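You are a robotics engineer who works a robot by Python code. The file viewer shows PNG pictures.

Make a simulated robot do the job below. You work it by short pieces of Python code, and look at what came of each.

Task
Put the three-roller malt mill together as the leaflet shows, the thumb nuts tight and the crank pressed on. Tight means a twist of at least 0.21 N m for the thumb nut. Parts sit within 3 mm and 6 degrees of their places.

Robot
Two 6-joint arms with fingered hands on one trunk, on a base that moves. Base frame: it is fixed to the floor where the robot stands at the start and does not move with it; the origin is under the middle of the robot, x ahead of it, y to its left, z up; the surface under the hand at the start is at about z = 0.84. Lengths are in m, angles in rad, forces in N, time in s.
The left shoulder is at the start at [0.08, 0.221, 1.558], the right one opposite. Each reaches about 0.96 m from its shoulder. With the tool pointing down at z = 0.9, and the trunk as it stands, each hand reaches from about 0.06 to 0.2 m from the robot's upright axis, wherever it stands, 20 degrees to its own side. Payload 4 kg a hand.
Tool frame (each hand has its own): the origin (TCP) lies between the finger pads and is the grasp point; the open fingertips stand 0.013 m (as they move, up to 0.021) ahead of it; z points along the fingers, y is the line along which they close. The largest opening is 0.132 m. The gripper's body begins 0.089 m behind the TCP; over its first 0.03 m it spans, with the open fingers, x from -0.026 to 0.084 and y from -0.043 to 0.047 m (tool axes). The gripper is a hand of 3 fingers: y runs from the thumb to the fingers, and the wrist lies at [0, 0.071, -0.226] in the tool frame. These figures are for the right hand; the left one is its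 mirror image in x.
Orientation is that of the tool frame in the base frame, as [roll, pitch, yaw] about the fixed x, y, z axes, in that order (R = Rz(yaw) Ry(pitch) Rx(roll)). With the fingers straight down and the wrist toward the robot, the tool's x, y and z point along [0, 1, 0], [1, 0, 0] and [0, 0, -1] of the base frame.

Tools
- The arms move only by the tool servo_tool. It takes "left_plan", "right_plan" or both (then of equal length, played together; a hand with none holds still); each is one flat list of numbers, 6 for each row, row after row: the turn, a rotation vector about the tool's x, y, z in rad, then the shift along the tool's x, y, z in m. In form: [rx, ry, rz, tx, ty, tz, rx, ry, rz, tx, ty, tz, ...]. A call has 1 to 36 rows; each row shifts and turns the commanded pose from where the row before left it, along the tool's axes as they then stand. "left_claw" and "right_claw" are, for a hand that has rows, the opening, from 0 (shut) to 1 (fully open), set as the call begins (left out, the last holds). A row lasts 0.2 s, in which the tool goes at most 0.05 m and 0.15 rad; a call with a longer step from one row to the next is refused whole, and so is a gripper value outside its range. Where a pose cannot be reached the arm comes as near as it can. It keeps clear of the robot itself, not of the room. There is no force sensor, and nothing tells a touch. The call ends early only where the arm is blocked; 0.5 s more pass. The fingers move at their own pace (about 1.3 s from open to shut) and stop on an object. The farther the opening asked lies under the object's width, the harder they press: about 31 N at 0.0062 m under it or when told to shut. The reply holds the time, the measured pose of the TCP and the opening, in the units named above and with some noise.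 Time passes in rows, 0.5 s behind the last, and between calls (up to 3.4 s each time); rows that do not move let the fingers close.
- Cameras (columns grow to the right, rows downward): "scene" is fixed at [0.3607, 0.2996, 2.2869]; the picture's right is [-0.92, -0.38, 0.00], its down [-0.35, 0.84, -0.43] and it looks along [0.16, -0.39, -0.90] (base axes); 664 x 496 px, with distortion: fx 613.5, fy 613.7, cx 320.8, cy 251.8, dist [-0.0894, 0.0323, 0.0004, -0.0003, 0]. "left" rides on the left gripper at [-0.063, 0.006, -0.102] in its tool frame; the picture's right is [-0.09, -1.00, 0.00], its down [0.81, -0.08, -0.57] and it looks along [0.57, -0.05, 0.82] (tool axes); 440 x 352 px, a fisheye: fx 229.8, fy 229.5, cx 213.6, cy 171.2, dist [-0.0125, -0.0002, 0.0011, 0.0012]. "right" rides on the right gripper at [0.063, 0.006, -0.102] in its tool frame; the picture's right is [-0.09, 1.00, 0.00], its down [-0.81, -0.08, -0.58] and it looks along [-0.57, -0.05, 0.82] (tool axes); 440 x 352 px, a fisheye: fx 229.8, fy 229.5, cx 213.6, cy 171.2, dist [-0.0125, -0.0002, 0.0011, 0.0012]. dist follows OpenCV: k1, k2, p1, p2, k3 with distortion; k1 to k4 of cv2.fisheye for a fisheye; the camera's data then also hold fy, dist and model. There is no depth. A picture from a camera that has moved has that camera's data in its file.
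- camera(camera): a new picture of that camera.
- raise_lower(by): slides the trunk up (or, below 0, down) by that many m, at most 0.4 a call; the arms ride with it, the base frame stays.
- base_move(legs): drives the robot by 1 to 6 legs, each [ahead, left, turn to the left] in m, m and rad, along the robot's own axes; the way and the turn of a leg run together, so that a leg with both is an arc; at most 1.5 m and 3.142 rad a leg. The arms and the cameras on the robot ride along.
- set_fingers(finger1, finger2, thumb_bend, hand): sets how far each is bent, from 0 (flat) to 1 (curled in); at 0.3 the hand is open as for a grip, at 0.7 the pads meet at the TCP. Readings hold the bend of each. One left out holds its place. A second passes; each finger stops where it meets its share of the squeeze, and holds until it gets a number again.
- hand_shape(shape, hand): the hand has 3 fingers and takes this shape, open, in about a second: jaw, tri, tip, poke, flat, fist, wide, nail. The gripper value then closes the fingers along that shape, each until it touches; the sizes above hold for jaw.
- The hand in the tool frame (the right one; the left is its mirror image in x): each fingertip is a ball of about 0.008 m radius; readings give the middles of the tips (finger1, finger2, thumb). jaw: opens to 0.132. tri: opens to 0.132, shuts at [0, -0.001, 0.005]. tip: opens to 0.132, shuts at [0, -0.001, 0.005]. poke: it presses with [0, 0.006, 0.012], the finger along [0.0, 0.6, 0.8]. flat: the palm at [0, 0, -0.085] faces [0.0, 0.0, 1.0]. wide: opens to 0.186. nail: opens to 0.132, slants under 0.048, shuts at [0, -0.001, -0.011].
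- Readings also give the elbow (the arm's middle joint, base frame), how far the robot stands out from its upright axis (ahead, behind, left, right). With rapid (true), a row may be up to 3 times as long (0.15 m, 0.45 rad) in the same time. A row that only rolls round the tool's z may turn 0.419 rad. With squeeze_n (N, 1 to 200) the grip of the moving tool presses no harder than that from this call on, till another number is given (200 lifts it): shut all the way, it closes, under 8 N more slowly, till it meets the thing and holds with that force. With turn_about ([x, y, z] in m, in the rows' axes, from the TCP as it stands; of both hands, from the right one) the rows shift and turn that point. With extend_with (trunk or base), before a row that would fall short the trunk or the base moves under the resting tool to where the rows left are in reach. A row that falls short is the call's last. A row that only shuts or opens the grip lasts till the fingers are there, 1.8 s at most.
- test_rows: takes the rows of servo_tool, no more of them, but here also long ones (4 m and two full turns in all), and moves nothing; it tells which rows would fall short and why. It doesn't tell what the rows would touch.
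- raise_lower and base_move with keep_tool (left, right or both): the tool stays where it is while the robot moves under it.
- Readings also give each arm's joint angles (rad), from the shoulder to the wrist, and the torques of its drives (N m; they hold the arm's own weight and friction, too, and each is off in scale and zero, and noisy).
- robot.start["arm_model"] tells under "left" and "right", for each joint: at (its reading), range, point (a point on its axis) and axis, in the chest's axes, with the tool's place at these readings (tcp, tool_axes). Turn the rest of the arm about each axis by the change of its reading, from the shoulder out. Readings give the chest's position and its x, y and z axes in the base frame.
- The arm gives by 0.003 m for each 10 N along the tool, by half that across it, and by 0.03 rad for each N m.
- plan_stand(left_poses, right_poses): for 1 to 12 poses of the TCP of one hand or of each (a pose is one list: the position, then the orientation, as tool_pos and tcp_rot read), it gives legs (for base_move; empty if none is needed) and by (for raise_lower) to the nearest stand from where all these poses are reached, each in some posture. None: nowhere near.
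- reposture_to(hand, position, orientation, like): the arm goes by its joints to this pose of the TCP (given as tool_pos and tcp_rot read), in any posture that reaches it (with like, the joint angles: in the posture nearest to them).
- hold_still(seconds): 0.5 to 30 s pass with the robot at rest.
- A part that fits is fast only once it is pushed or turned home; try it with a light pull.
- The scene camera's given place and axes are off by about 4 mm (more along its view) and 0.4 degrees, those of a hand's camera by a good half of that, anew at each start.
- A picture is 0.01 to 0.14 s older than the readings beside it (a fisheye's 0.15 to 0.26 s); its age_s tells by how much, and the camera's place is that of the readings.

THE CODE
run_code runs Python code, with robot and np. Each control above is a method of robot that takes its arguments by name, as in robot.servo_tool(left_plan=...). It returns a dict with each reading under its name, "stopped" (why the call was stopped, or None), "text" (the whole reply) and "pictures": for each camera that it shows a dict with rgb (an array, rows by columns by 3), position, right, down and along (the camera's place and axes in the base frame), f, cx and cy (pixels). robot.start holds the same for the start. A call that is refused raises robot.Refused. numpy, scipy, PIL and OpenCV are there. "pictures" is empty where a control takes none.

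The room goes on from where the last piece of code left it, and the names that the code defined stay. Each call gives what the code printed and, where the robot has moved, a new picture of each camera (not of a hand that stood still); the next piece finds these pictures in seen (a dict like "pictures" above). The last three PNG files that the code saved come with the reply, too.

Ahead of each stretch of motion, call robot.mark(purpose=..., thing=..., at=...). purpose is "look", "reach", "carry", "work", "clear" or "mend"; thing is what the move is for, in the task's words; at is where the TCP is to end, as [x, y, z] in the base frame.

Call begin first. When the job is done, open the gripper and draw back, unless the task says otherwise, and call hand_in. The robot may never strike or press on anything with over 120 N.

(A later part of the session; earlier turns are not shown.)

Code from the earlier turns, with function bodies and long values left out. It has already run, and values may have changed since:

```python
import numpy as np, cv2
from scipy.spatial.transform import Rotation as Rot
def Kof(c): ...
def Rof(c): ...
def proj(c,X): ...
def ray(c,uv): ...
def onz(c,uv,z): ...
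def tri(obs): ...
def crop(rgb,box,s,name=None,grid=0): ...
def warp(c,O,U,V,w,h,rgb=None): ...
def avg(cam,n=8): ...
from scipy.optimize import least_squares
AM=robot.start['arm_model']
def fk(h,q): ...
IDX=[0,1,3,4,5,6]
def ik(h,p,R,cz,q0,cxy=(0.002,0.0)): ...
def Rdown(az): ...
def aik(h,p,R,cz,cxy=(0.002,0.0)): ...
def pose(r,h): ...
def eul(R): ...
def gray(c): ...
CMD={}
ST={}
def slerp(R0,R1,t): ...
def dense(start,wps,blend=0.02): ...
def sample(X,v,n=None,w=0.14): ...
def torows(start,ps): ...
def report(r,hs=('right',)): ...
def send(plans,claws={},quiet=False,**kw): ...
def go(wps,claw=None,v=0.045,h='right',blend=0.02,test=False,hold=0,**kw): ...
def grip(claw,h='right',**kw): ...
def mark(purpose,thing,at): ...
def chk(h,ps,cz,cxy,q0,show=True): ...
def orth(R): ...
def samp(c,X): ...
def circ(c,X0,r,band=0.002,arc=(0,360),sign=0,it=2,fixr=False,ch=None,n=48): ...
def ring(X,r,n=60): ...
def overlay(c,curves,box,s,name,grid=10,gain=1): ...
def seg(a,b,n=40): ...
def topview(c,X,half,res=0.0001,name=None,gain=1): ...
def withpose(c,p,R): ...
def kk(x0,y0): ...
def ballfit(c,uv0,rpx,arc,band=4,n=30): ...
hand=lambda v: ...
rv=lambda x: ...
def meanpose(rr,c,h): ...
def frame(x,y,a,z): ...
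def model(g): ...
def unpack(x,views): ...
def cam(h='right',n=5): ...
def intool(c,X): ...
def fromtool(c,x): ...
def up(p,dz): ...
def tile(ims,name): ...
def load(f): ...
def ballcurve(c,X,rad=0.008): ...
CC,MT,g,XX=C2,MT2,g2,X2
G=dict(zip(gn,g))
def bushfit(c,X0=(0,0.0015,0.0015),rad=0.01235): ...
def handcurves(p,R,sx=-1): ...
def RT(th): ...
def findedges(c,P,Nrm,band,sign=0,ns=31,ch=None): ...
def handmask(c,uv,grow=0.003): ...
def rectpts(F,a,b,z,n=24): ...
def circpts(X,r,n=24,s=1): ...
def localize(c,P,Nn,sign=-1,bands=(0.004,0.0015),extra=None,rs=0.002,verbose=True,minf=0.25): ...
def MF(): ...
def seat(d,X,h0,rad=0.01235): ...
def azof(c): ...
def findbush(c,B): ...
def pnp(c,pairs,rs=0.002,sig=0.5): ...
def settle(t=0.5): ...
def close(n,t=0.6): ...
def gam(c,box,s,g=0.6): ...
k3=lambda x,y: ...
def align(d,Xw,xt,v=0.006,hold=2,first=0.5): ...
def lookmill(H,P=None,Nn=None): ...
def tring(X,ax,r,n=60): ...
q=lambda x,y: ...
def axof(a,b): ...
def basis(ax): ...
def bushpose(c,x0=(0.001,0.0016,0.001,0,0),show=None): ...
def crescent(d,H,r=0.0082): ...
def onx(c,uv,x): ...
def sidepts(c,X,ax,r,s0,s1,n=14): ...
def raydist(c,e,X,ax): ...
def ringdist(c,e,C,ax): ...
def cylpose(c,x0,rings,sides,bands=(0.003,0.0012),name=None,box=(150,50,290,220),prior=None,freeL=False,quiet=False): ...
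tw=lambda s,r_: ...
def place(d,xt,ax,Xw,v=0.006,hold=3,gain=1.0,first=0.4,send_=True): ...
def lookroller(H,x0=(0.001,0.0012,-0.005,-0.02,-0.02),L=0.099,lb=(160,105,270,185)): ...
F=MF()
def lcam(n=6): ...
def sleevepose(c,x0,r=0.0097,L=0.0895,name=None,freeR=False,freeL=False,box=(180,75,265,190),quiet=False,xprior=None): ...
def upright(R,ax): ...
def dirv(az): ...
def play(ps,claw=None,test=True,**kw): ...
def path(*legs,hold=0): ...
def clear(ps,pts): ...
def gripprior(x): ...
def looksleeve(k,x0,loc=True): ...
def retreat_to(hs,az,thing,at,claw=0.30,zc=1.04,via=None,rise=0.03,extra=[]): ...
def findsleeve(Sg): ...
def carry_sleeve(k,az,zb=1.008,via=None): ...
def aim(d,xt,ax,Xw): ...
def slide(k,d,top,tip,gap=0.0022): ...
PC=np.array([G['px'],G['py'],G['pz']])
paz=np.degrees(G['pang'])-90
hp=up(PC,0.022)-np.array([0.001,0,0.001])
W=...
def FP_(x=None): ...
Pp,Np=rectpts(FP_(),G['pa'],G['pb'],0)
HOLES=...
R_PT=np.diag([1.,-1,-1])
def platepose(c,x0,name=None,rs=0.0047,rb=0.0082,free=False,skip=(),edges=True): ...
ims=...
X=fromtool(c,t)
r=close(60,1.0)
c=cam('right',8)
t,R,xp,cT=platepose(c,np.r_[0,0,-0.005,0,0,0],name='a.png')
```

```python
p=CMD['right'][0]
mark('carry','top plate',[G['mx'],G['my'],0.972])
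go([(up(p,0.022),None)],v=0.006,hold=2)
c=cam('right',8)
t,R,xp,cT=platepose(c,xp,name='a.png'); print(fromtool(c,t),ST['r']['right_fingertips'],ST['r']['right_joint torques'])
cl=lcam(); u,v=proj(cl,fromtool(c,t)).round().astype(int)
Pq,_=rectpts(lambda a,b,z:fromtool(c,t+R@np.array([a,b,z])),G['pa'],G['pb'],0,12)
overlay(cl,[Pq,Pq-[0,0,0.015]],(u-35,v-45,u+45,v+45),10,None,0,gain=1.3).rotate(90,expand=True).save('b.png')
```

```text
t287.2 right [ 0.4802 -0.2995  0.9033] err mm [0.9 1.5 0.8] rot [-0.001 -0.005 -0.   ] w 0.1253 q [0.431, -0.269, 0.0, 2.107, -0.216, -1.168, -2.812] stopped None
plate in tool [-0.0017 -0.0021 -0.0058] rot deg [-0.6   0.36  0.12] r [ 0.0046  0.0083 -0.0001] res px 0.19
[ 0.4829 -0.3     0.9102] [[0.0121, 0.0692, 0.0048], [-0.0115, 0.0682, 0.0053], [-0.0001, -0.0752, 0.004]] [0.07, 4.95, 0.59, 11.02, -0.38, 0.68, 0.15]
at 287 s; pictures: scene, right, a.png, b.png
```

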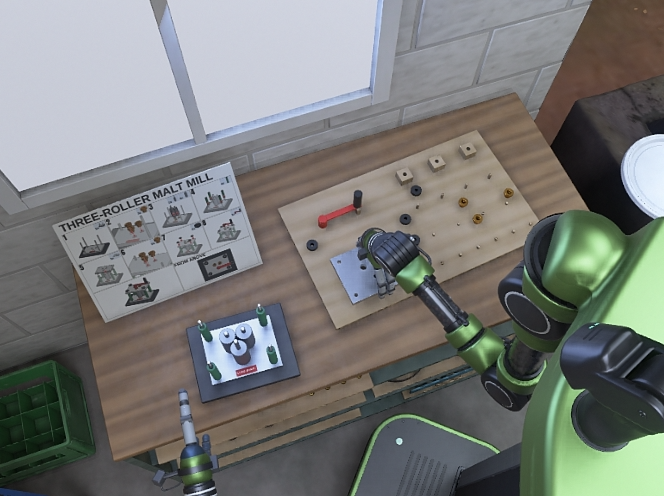

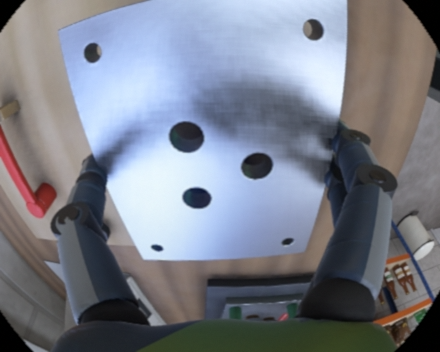

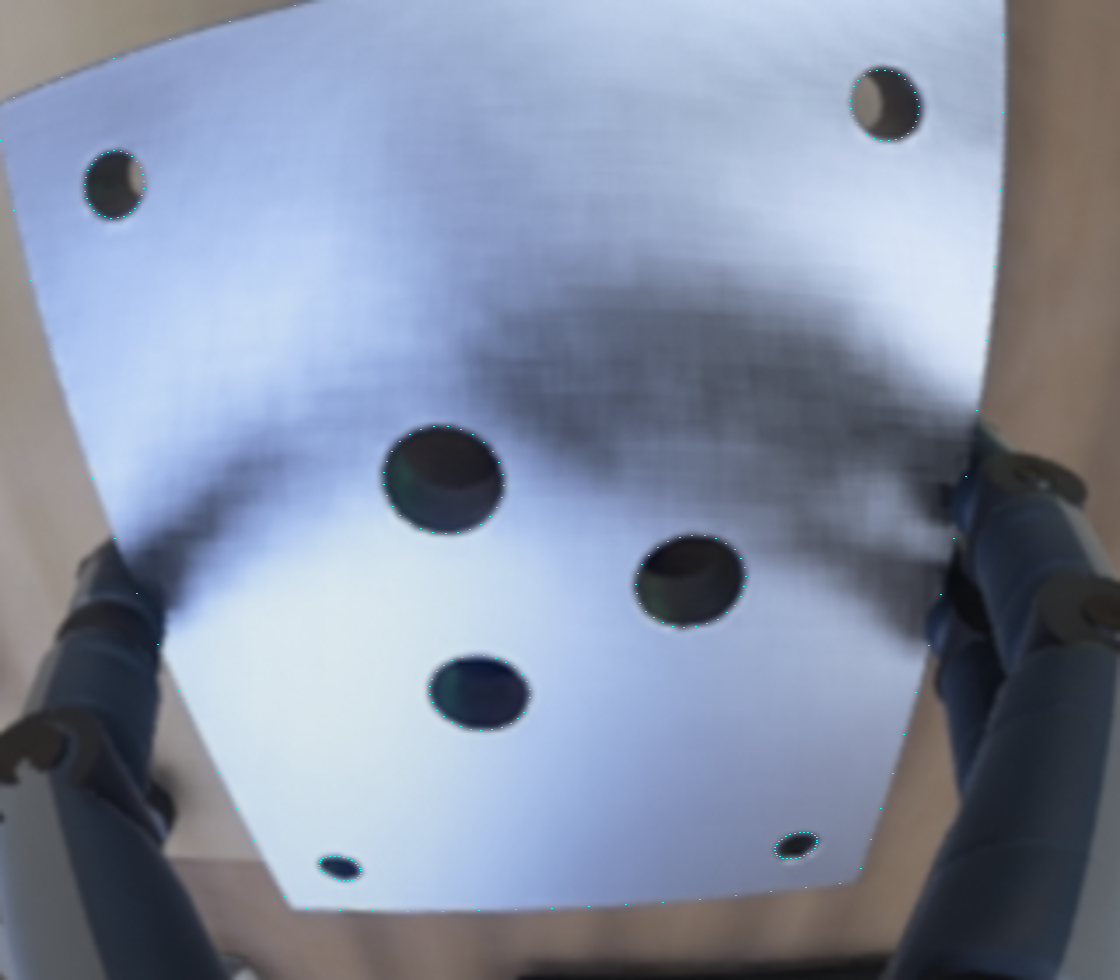

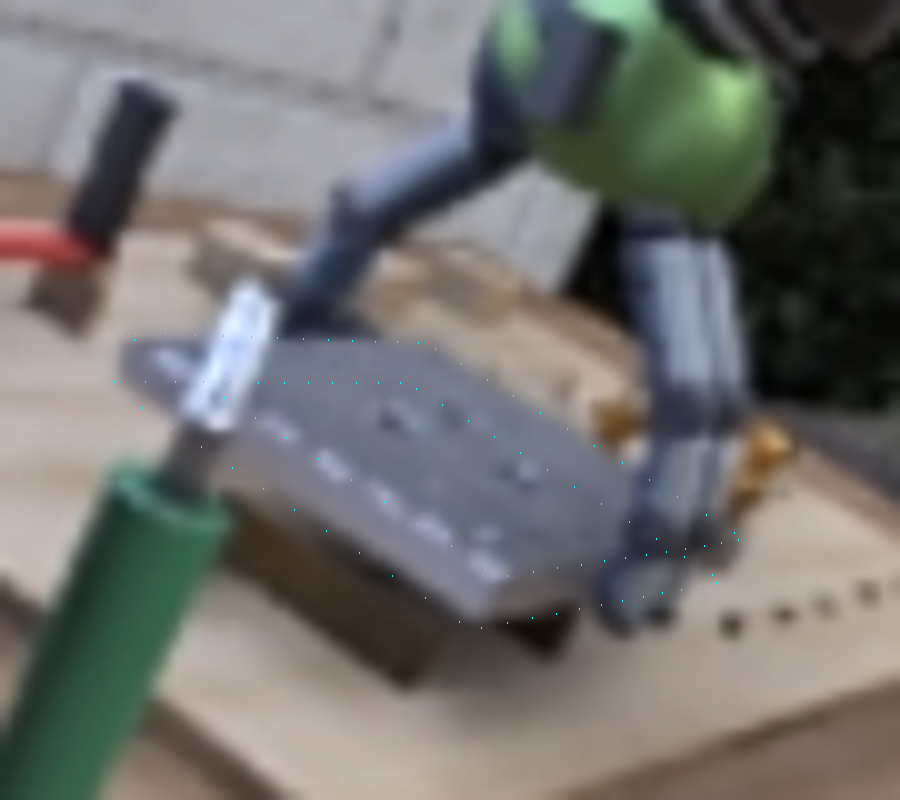

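```python
Rm=np.array([F(1,0,0)-F(0,0,0),F(0,1,0)-F(0,0,0),[0,0,1.]]).T
TH=0.014
def platecmd(ztop,t,R,bias=np.array([-0.0005,-0.0008,0.001]),rb=np.array([-0.003,-0.003,0])):
    Rt=Rm@R.T; pt=np.array([G['mx'],G['my'],ztop])-Rt@t
    return pt-bias,Rot.from_rotvec(-rb).as_matrix()@Rt
ph,Rh=platecmd(1.0165+TH,t,R); p=CMD['right'][0]; print(ph)
W=[(np.r_[p[:2]+[0.005,0.01],0.98],None),(np.array([0.55,-0.19,1.045]),slerp(CMD['right'][1],Rh,0.5)),(ph+[-0.02,-0.025,0.014],Rh),(ph+[0,0,0.008],Rh),(ph,Rh)]
ps=path((W,0.028,0.015),hold=3)
# clearance of the plate's underside from the rods and shafts along the way
tops=np.array([XX[k] for k in('TFL','TFR','TBL','TBR')]+[up(XX['HF'],0.139)])
for q,Rq in ps:
    L=((tops-q)@Rq-t)@R; ins=(abs(L[:,0])<0.095)&(abs(L[:,1])<0.09)
    if ins.any(): print(q.round(3),'gap %.1f'%(1000*(-TH-L[ins,2]).min()))
play(ps)
c=cam('right',10); t,R,xp,cT=platepose(c,xp)
def plateerr(c,t,R):
    Rw=c['tp'][1]@R; tw=fromtool(c,t)
    print('plate centre - mill mm',((tw-[G['mx'],G['my'],0])*1000).round(1),'rot deg',np.degrees(Rot.from_matrix(Rw@Rm.T).as_rotvec()).round(2)); return tw,Rw
tw,Rw=plateerr(c,t,R)
cl=lcam(10); Pq,_=rectpts(lambda a,b,z:tw+Rw@np.array([a,b,z]),G['pa'],G['pb'],0,25)
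overlay(cl,[Pq,Pq-[0,0,TH]]+[ring(XX[k],0.003,12) for k in('TFL','TFR','TBL','TBR')],(190,85,295,255),8,None,0,gain=1.2).rotate(90,expand=True).save('b.png')
```

```text
[0.6975 0.0002 1.0237]
[ 0.603 -0.121  1.042] gap 36.1
[ 0.619 -0.1    1.041] gap 35.3
[ 0.636 -0.079  1.04 ] gap 34.4
[ 0.652 -0.058  1.039] gap 18.8
[ 0.668 -0.037  1.038] gap 17.9
[ 0.685 -0.016  1.035] gap 15.2
[ 0.695 -0.003  1.031] gap 10.3
[0.698 0.    1.024] gap 3.3
[0.698 0.    1.024] gap 3.3
[0.698 0.    1.024] gap 3.3
[0.698 0.    1.024] gap 3.3
t292.1 right [0.6992 0.0016 1.026 ] err mm [1.7 1.4 2.3] rot [-0.005 -0.003  0.003] w 0.1245 q [-0.386, 0.429, 0.0, 1.637, -0.684, -1.758, -2.107] stopped None
plate in tool [-0.0017 -0.0031 -0.005 ] rot deg [-0.99  1.88  0.18] r [0.0046 0.0083 0.0001] res px 0.26
plate centre - mill mm [   2.     0.3 1031.1] rot deg [-0.78  1.44  0.12]
at 292 s; pictures: scene, right, b.png
```

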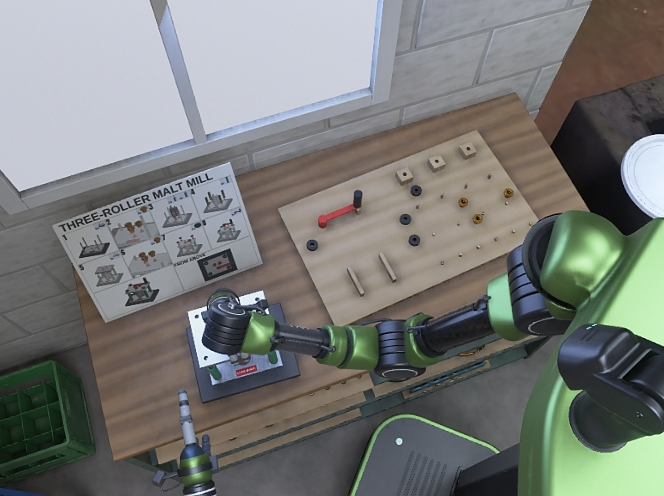

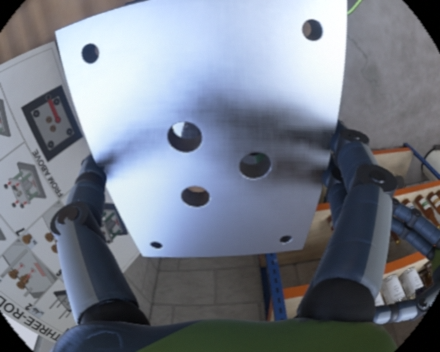

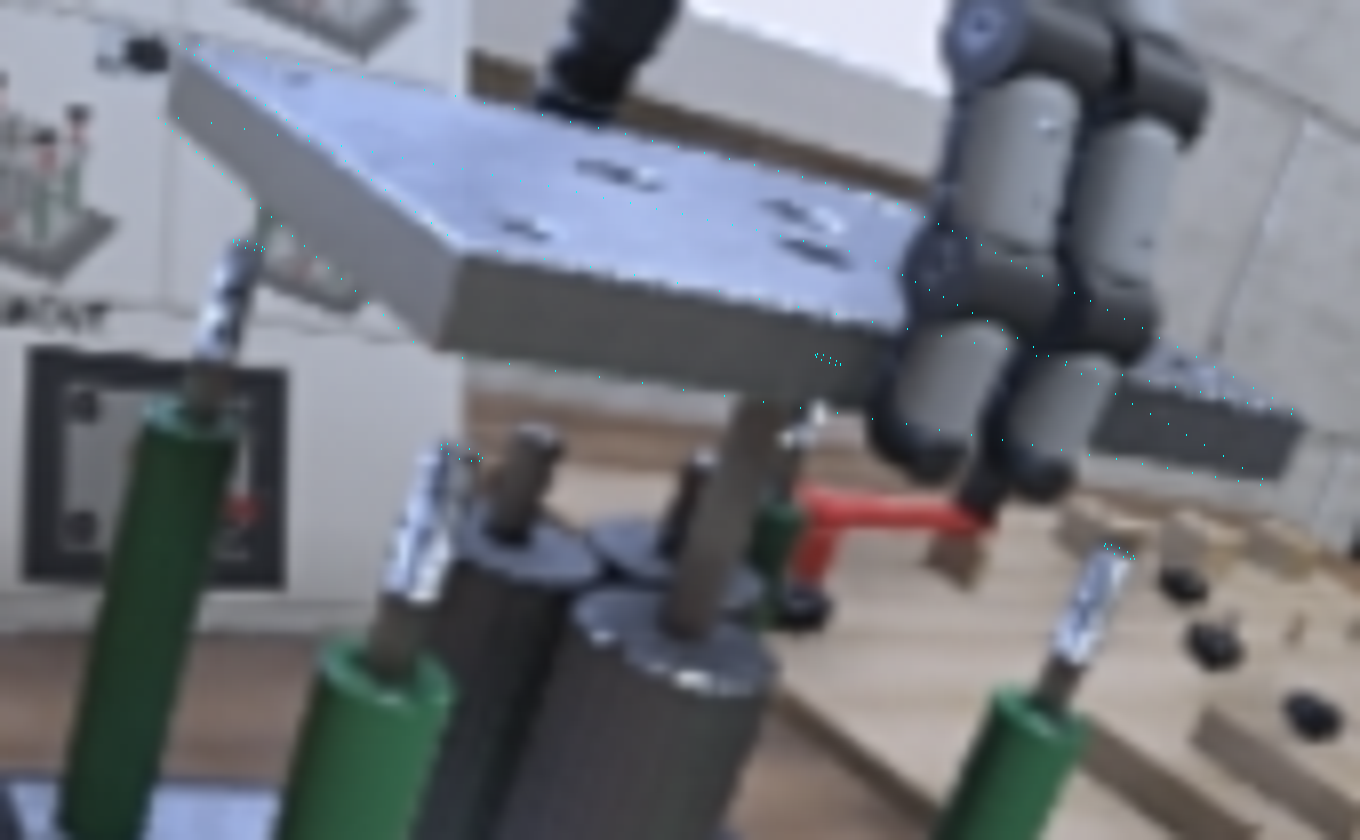

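```python
def platemove(c,t,R,ztop,off=np.zeros(3)):
    "command that brings the plate level and centred; off = true minus read position of the tool"
    p,Rt=c['tp']; p0,Rc=CMD['right']; Q=Rm@(Rt@R).T; R1=Q@Rc
    return p0+Rc@t+(np.array([G['mx'],G['my'],ztop])-(fromtool(c,t)+off))-R1@t,R1
OFF=np.array([-0.0009,-0.0007,0])
p1,R1=platemove(c,t,R,0.9974+0.003+TH,OFF); p=CMD['right'][0]
play(path(([(np.r_[p1[:2],p[2]-0.001],R1),(p1,R1)],0.005,0.001),hold=3))
c=cam('right',12); t,R,xp,cT=platepose(c,xp,skip=('F',)); tw,Rw=plateerr(c,t,R)
ims=[]
for k,b in (('F',None),('FR',None),('BR',None),('R',None)):
    Xh=tw+Rw@np.array([*HOLES[k],0]); u,v=proj(c,Xh).round().astype(int)
    Xr=up(XX['HF'],0.139) if k=='F' else up(XX['HR'],0.107) if k=='R' else XX['T'+k]
    ims.append(overlay(c,[ring(Xr-OFF,0.0047 if len(k)==1 else 0.003,24)],(u-20,v-20,u+20,v+20),9,None,0,gain=1.6))
tile(ims,'a.png')
cl=lcam(10); Pq,_=rectpts(lambda a,b,z:tw+Rw@np.array([a,b,z]),G['pa'],G['pb'],0,25)
overlay(cl,[Pq,Pq-[0,0,TH]]+[ring(XX[k],0.003,12) for k in('TFL','TFR','TBL','TBR')],(180,85,285,255),8,None,0,gain=1.2).rotate(90,expand=True).save('b.png')
```

```text
t294.1 right [0.6973 0.0004 1.0091] err mm [ 0.7 -0.2  2.2] rot [-0.001  0.004  0.006] w 0.1245 q [-0.384, 0.398, 0.0, 1.634, -0.668, -1.716, -2.068] stopped None
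plate in tool [-0.0017 -0.003  -0.0051] rot deg [-0.99  1.94  0.18] r [0.0046 0.0083 0.    ] res px 0.22
plate centre - mill mm [   0.4    0.2 1014.1] rot deg [0.17 0.45 0.11]
at 294 s; pictures: scene, right, a.png, b.png
```

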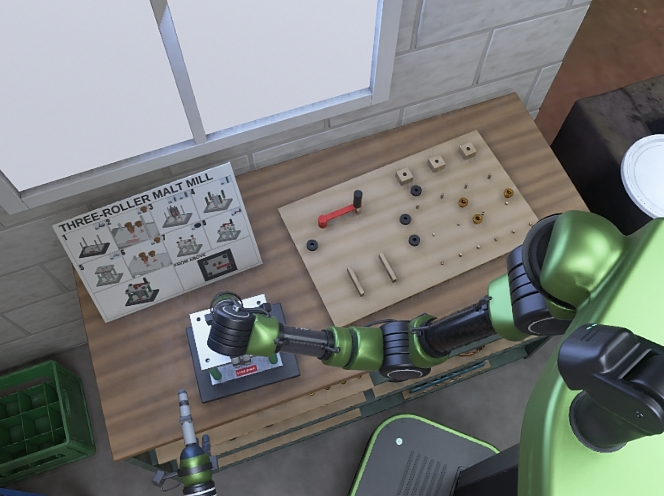

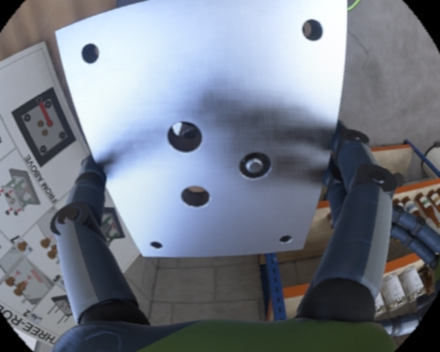

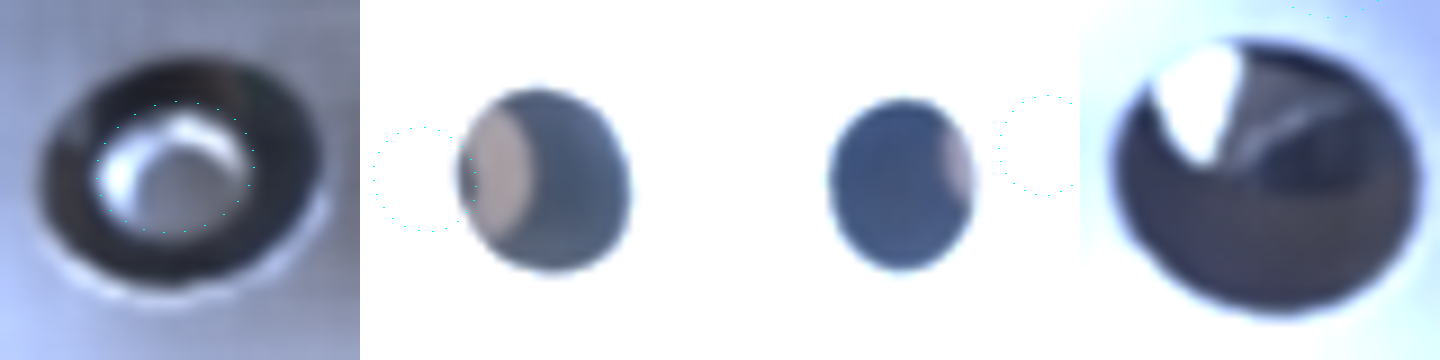

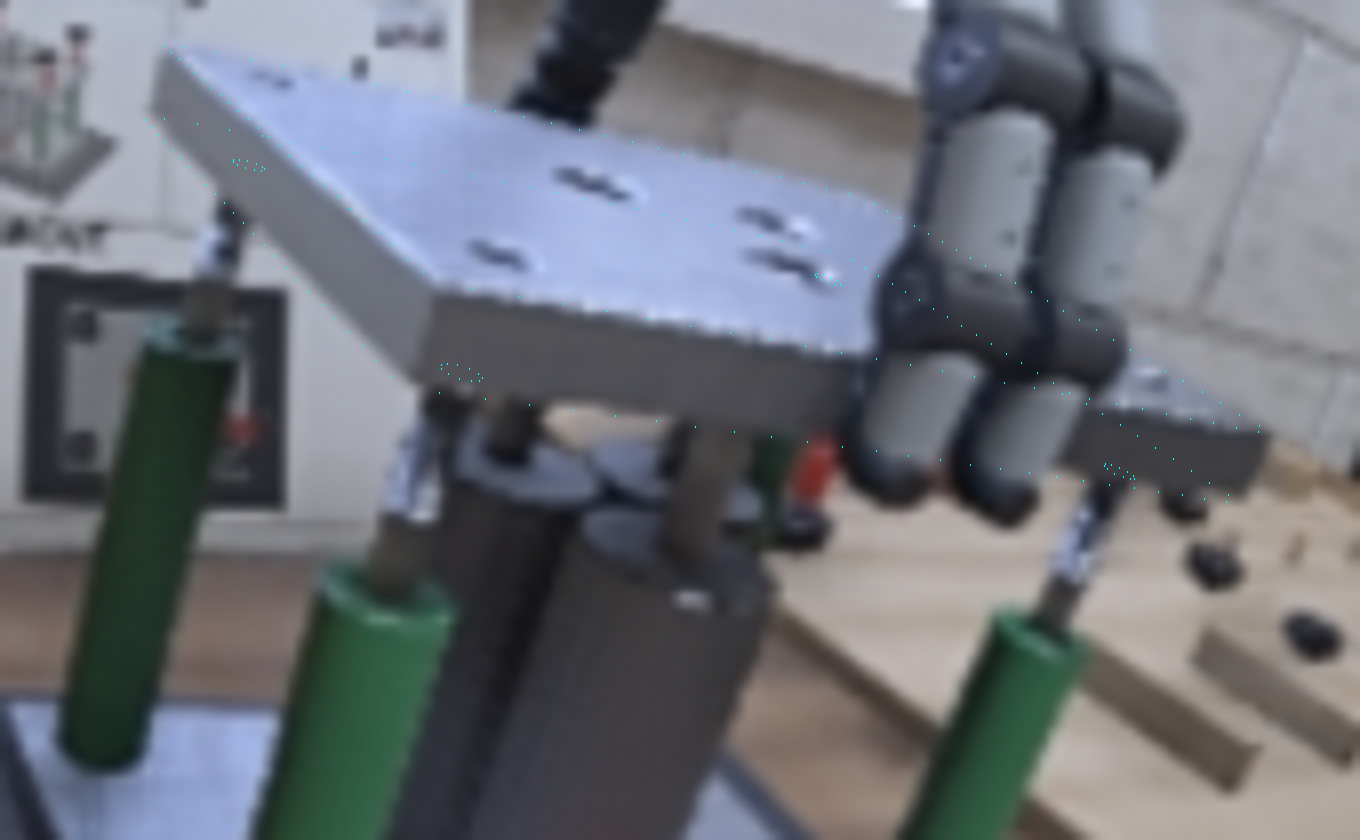

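```python
p=CMD['right'][0]; dv=np.array([0.0007,0.0006,0])
play(path(([(p+dv+[0,0,-0.0005],None),(p+dv+[0,0,-0.0075],None)],0.003,0.0005),hold=2))
def lookplate(skip=('F',)):
    global c,t,R,xp,cT,tw,Rw,cl
    c=cam('right',10); t,R,xp,cT=platepose(c,xp,skip=skip); tw,Rw=plateerr(c,t,R)
    cl=lcam(6); Pq,_=rectpts(lambda a,b,z:tw+Rw@np.array([a,b,z]),G['pa'],G['pb'],0,25)
    overlay(cl,[Pq,Pq-[0,0,TH]],(165,85,275,255),7,None,0,gain=1.2).rotate(90,expand=True).save('b.png')
    crop(c['rgb'],(60,0,380,280),3,'a.png'); print(ST['r']['right_joint torques'])
lookplate()
```

```text
t295.6 right [0.6974 0.0009 1.0012] err mm [ 0.1 -0.3  1.8] rot [-0.001  0.004  0.006] w 0.1242 q [-0.384, 0.394, 0.0, 1.616, -0.667, -1.698, -2.054] stopped None
plate in tool [-0.0018 -0.0036 -0.005 ] rot deg [-0.67  2.31  0.24] r [0.0046 0.0083 0.0001] res px 0.23
plate centre - mill mm [   1.8    0.8 1006.7] rot deg [-0.3   0.59  0.04]
[0.42, 19.83, 0.69, 10.35, -0.9, 0.31, 0.13]
at 296 s; pictures: scene, right, b.png, a.png
```

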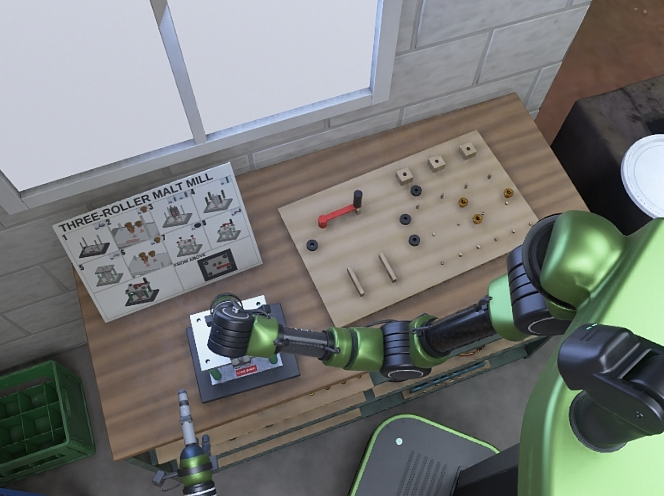

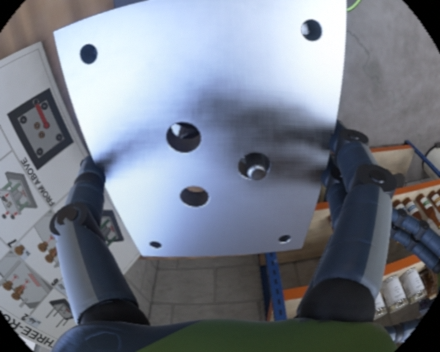

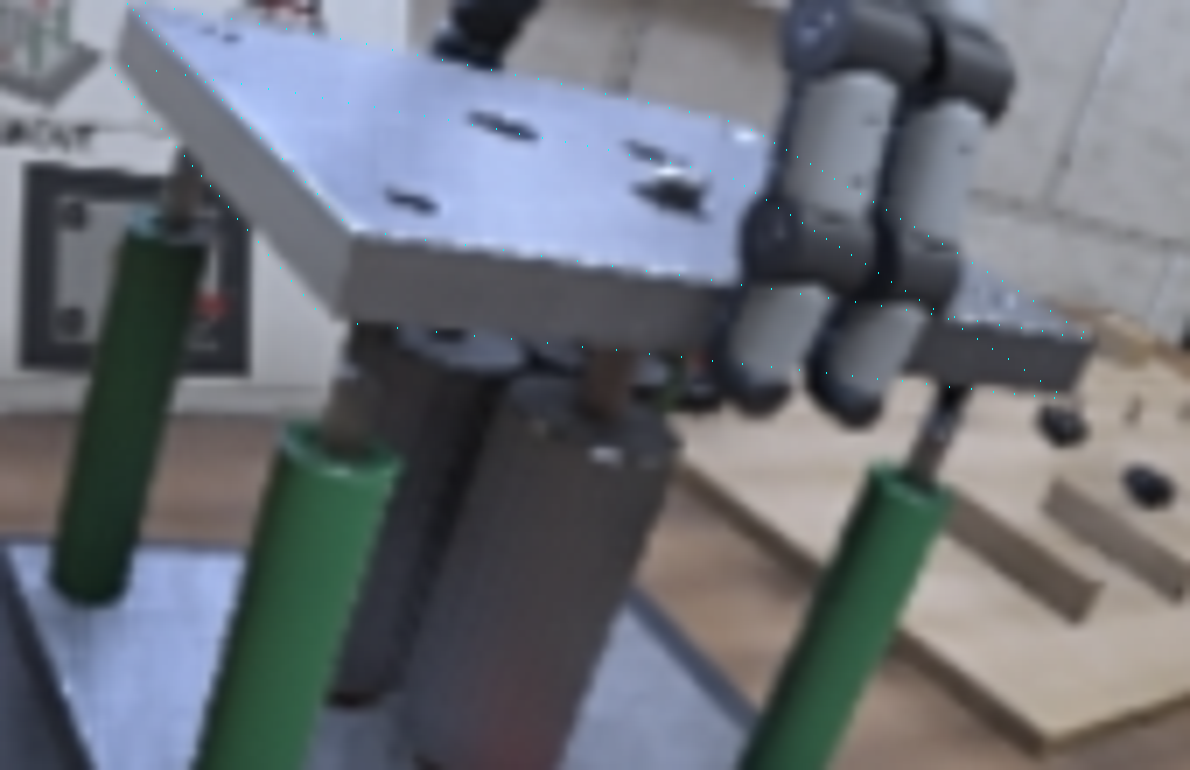

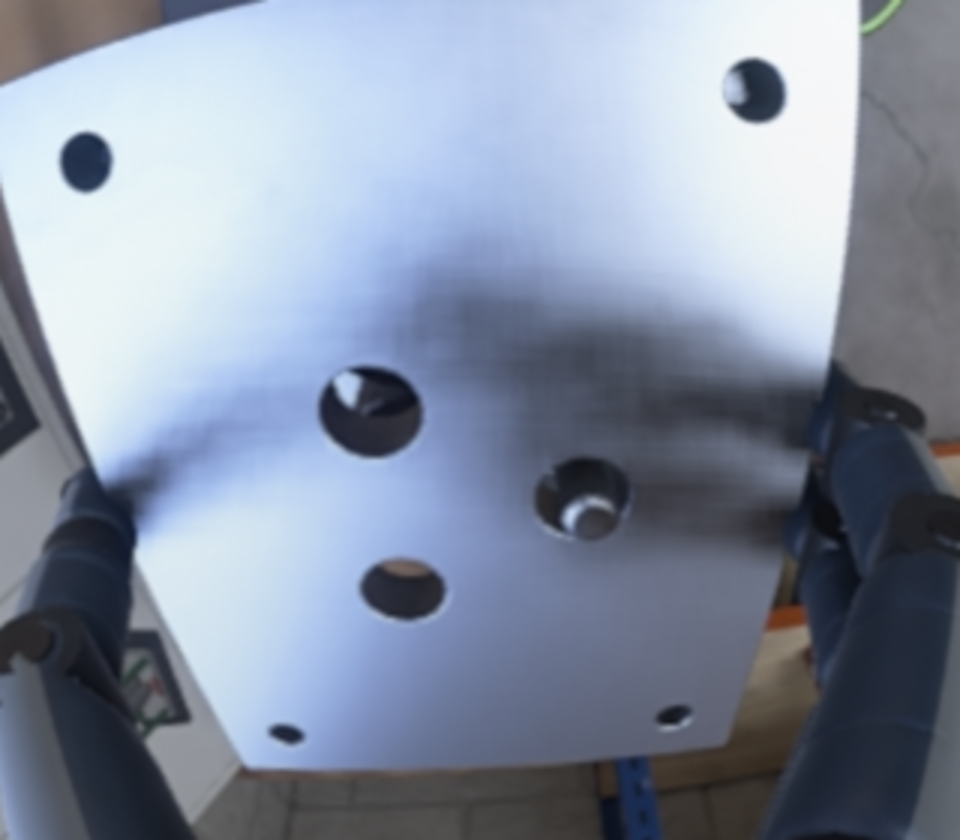

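```python
p=CMD['right'][0]
play(path(([(p+[-0.0002,0,-0.019],None)],0.005,0),hold=2)); lookplate(skip=('F','FR','BR'))
```

```text
t297.3 right [0.6974 0.0014 0.9828] err mm [0.3 0.2 2.4] rot [-0.001  0.004  0.006] w 0.1242 q [-0.384, 0.379, 0.0, 1.583, -0.663, -1.66, -2.023] stopped None
plate in tool [-0.0018 -0.0037 -0.0049] rot deg [-0.47  2.87  0.43] r [ 0.0053  0.0083 -0.0001] res px 0.19
plate centre - mill mm [  1.4   0.7 987.5] rot deg [-0.79  0.81 -0.17]
[0.7, 19.77, 0.34, 10.33, -0.99, 0.34, 0.1]
at 297 s; pictures: scene, right, b.png, a.png
```

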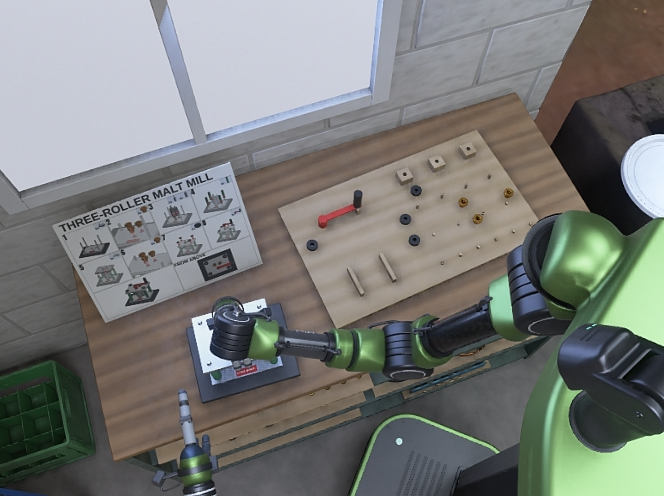

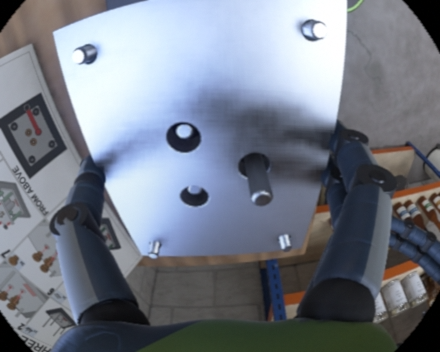

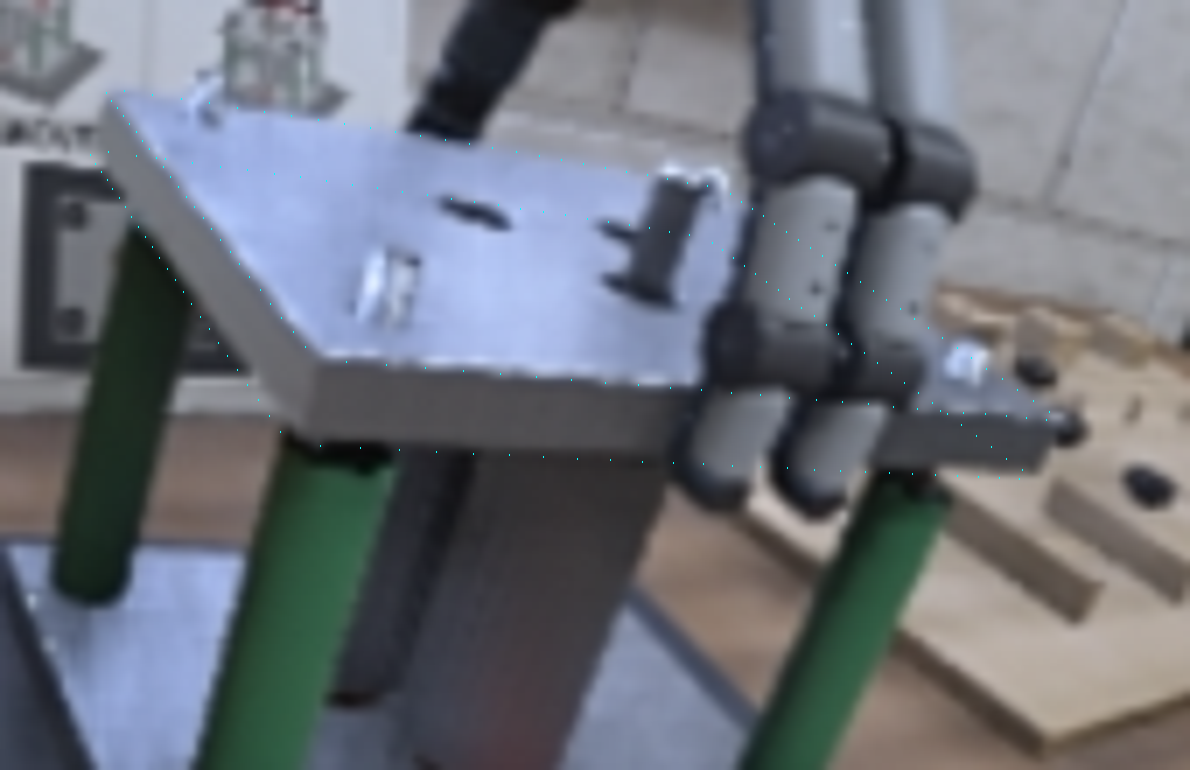

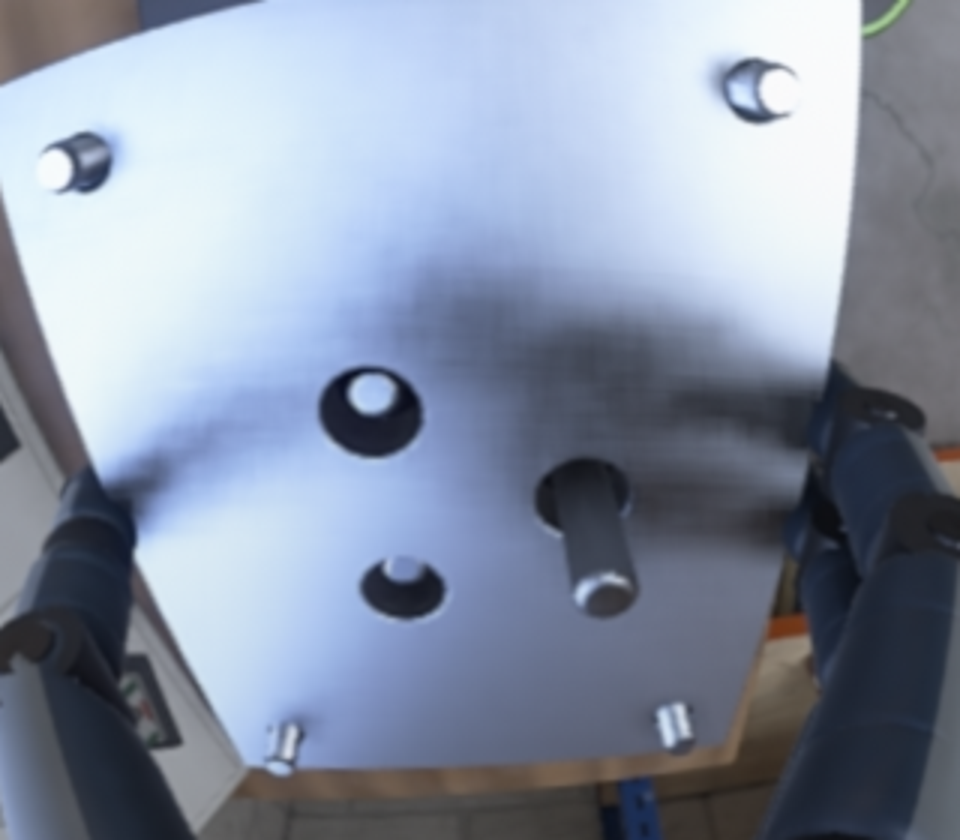

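```python
p=CMD['right'][0]
play(path(([(p+[0,0,-0.0112],None)],0.004,0),hold=2)); lookplate(skip=('F','FR','BR','FL','BL'))
```

```text
t299.0 right [0.6976 0.0017 0.9722] err mm [0.5 0.5 3. ] rot [-0.001  0.004  0.006] w 0.1242 q [-0.384, 0.372, 0.0, 1.562, -0.661, -1.637, -2.005] stopped None
plate in tool [-0.0016 -0.0037 -0.0054] rot deg [-0.69  1.61  0.21] r [ 0.0047  0.0083 -0.0001] res px 0.14
plate centre - mill mm [  1.6   1.2 978.1] rot deg [0.21 0.01 0.04]
[0.86, 19.82, 0.45, 9.2, -0.89, 0.35, 0.07]
at 299 s; pictures: scene, right, b.png, a.png
```

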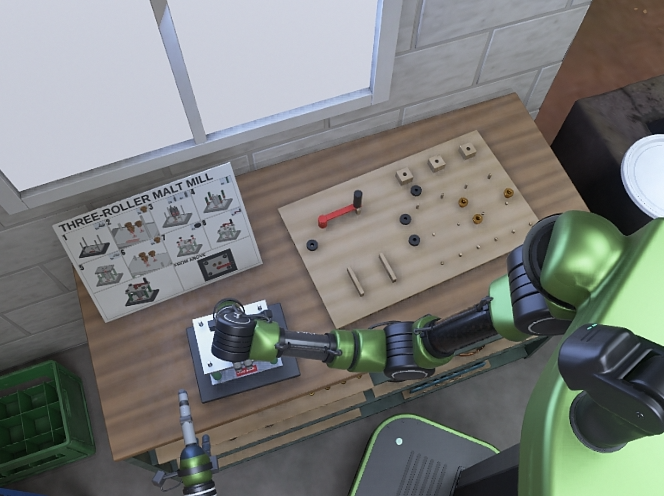

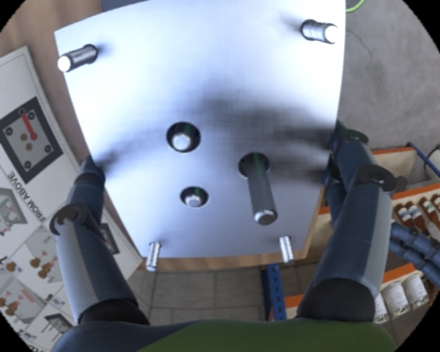

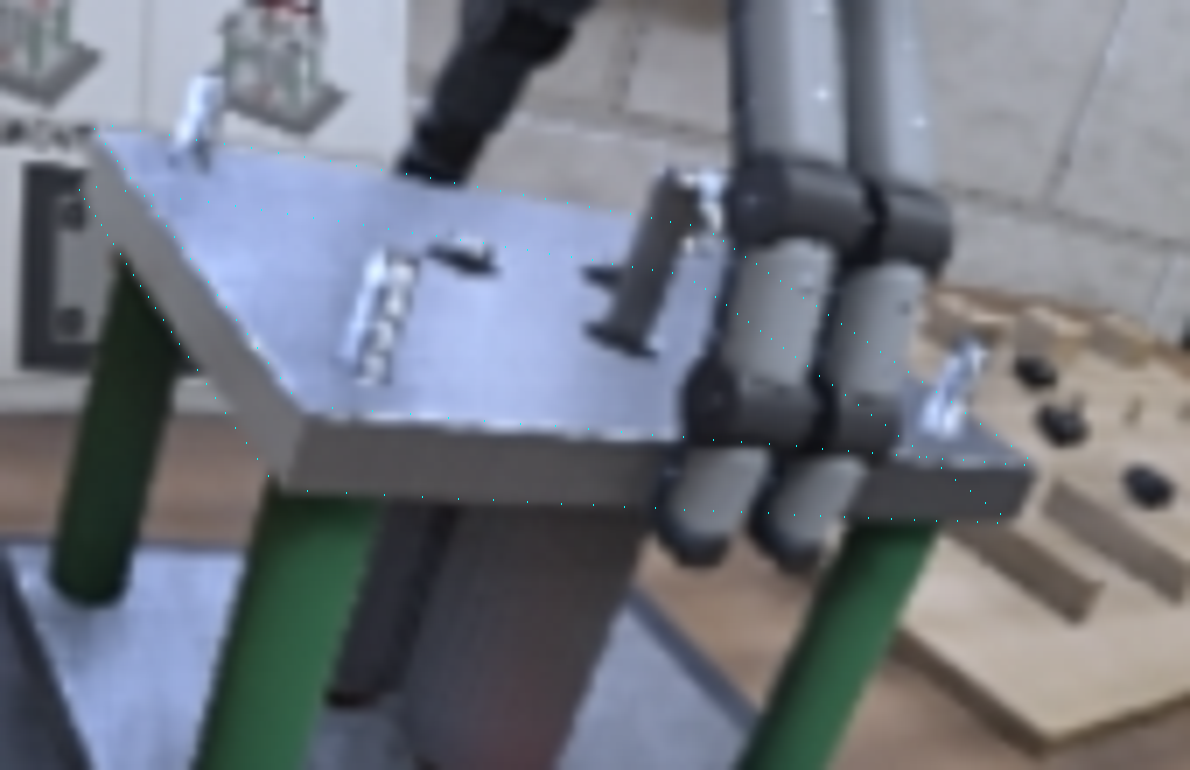

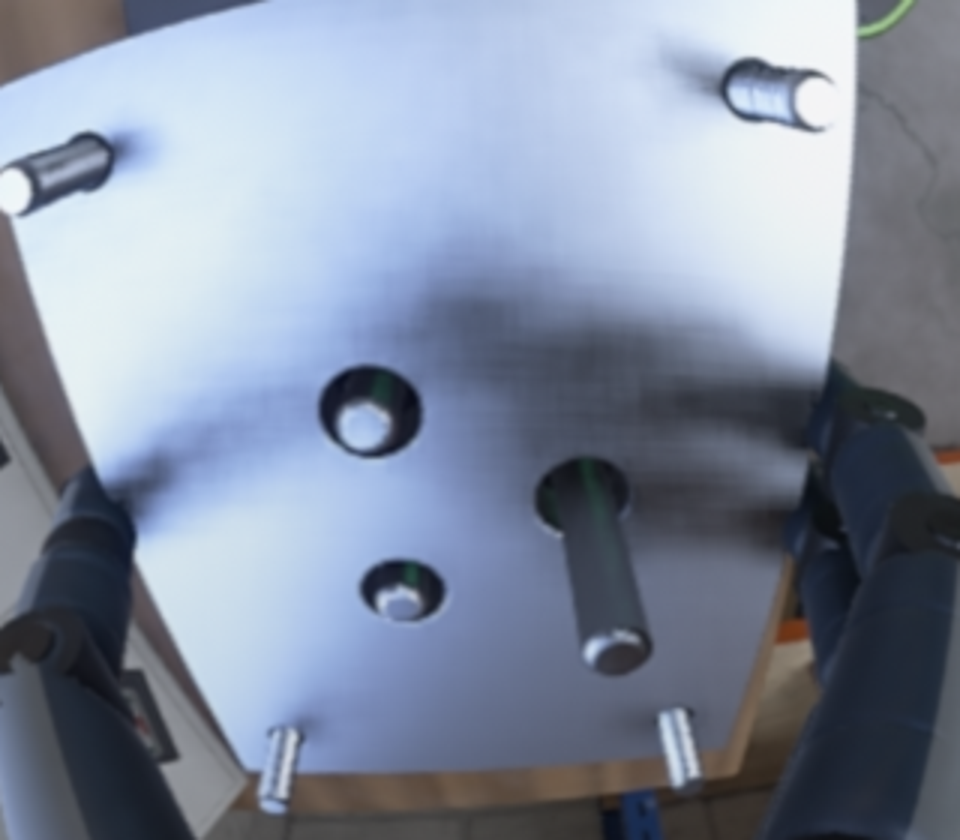

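```python
p=CMD['right'][0]
mark('clear','top plate',up(p,0.07))
grip(0.84,squeeze_n=60)
c=cam('right',12); t,R,xp,cT=platepose(c,xp,skip=('FR','BR','FL','BL')); tw,Rw=plateerr(c,t,R); ctop=c
tile([gam(c,(295,12,345,52),14,0.9),gam(c,(52,35,102,75),14,0.9)],'a.png')
r=ST['r']; q0=r['right_joint angles']; print({k:v for k,v in r.items() if 'chest' in k or 'base' in k or 'trunk' in k}); print(q0, AM['right']['point'])
import inspect; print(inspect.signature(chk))
```

```text
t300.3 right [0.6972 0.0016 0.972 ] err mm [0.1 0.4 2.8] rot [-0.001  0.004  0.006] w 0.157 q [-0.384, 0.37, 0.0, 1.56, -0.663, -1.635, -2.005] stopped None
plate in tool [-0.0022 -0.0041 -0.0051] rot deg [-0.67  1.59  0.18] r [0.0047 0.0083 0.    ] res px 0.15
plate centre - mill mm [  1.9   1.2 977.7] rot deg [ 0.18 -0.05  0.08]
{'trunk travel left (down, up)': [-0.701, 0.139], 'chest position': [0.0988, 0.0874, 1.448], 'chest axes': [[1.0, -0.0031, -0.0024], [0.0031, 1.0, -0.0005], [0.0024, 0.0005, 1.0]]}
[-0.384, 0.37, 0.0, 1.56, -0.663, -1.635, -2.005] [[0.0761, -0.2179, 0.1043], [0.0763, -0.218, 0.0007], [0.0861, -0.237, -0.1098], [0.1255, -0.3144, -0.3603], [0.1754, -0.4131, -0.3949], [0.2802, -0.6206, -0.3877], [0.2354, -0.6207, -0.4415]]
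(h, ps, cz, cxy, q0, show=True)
at 300 s; pictures: scene, right, a.png
```

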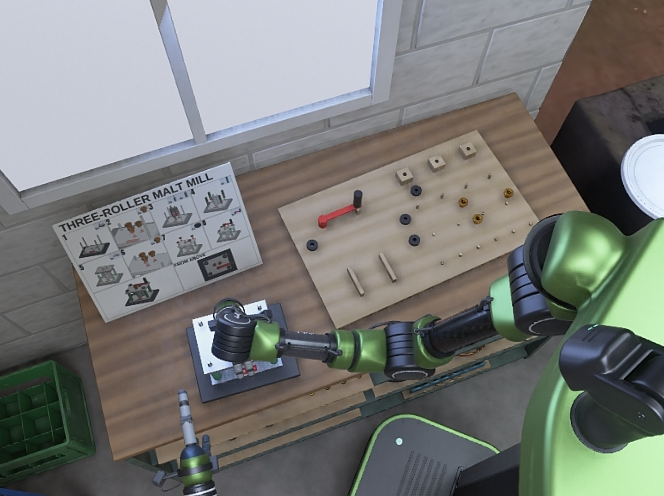

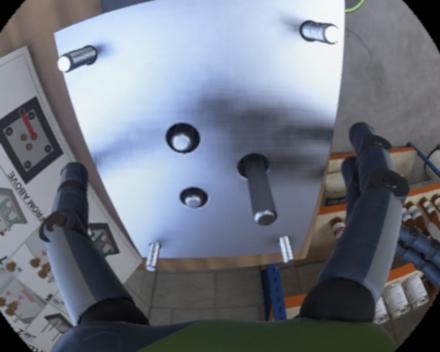

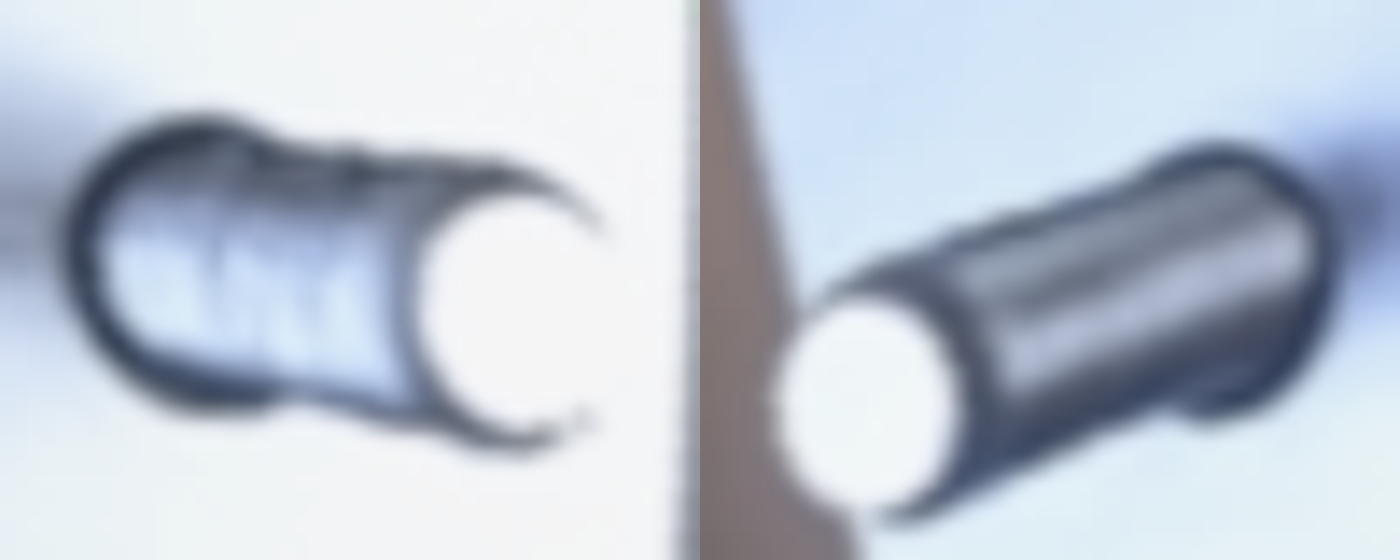

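```python
cxy=(0.0988,0.0874); RG=np.array(AM['right']['range'])
def yawrange(p,cz,cxy=cxy,az0=135,q0=q0,tilt=None,marg=0.04,step=5):
    out=[]
    for sg in (-1,1):
        q=np.array(q0); az=az0; last=None
        while abs(az-az0)<400:
            Rr=Rdown(az) if tilt is None else tilt@Rdown(az)
            qn,e,_=ik('right',p,Rr,cz,q,cxy)
            if e>0.0008 or (np.minimum(qn-RG[:,0],RG[:,1]-qn)[IDX]<marg).any() or (last is not None and abs(qn-q).max()>0.6): break
            q=qn; last=az; az+=sg*step
        out.append(last)
    return out
for cz in (1.448,1.50,1.54,1.58):
    print(cz,{k:yawrange(np.r_[XX['T'+k][:2],0.99],cz) for k in('FL','FR','BL','BR')},'L1.03',yawrange(np.r_[XX['HL'][:2],1.025],cz))
    qq=[1.1,0.3,0,1.4,-0.5,-1.2,-2.2]
    print('   ',{k:yawrange(np.array(v),cz,az0=60,q0=qq) for k,v in dict(A=(0.277,-0.554,0.875),B=(0.327,-0.588,0.875),C=(0.22,-0.663,0.875),n2=(0.453,-0.483,0.87),n4=(0.455,-0.577,0.87)).items()},{k:yawrange(np.array(v),cz,az0=100,q0=qq) for k,v in dict(n1=(0.65,-0.33,0.87),cr=(0.655,-0.41,0.88)).items()})
```

```text
1.448 {'FL': [100, 190], 'FR': [115, 185], 'BL': [75, 180], 'BR': [100, 175]} L1.03 [105, 180]
    {'A': [0, 95], 'B': [-5, 100], 'C': [-30, 85], 'n2': [20, 120], 'n4': [0, 110]} {'n1': [40, 145], 'cr': [15, 140]}
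1.5 {'FL': [80, 190], 'FR': [100, 185], 'BL': [70, 180], 'BR': [85, 175]} L1.03 [95, 180]
    {'A': [-15, 95], 'B': [-20, 100], 'C': [-60, 85], 'n2': [5, 120], 'n4': [-75, 115]} {'n1': [-195, 150], 'cr': [20, 140]}
1.54 {'FL': [60, 190], 'FR': [95, 185], 'BL': [90, 185], 'BR': [75, 175]} L1.03 [85, 185]
    {'A': [-35, 95], 'B': [-245, 100], 'C': [-20, 85], 'n2': [-20, 120], 'n4': [0, 115]} {'n1': [25, 150], 'cr': [50, 140]}
1.58 {'FL': [85, 190], 'FR': [85, 185], 'BL': [110, 185], 'BR': [65, 175]} L1.03 [65, 185]
    {'A': [-250, 95], 'B': [-30, 100], 'C': [5, 85], 'n2': [-225, 120], 'n4': [30, 115]} {'n1': [55, 150], 'cr': [75, 140]}
at 300 s; pictures: none, as the robot has not moved
```

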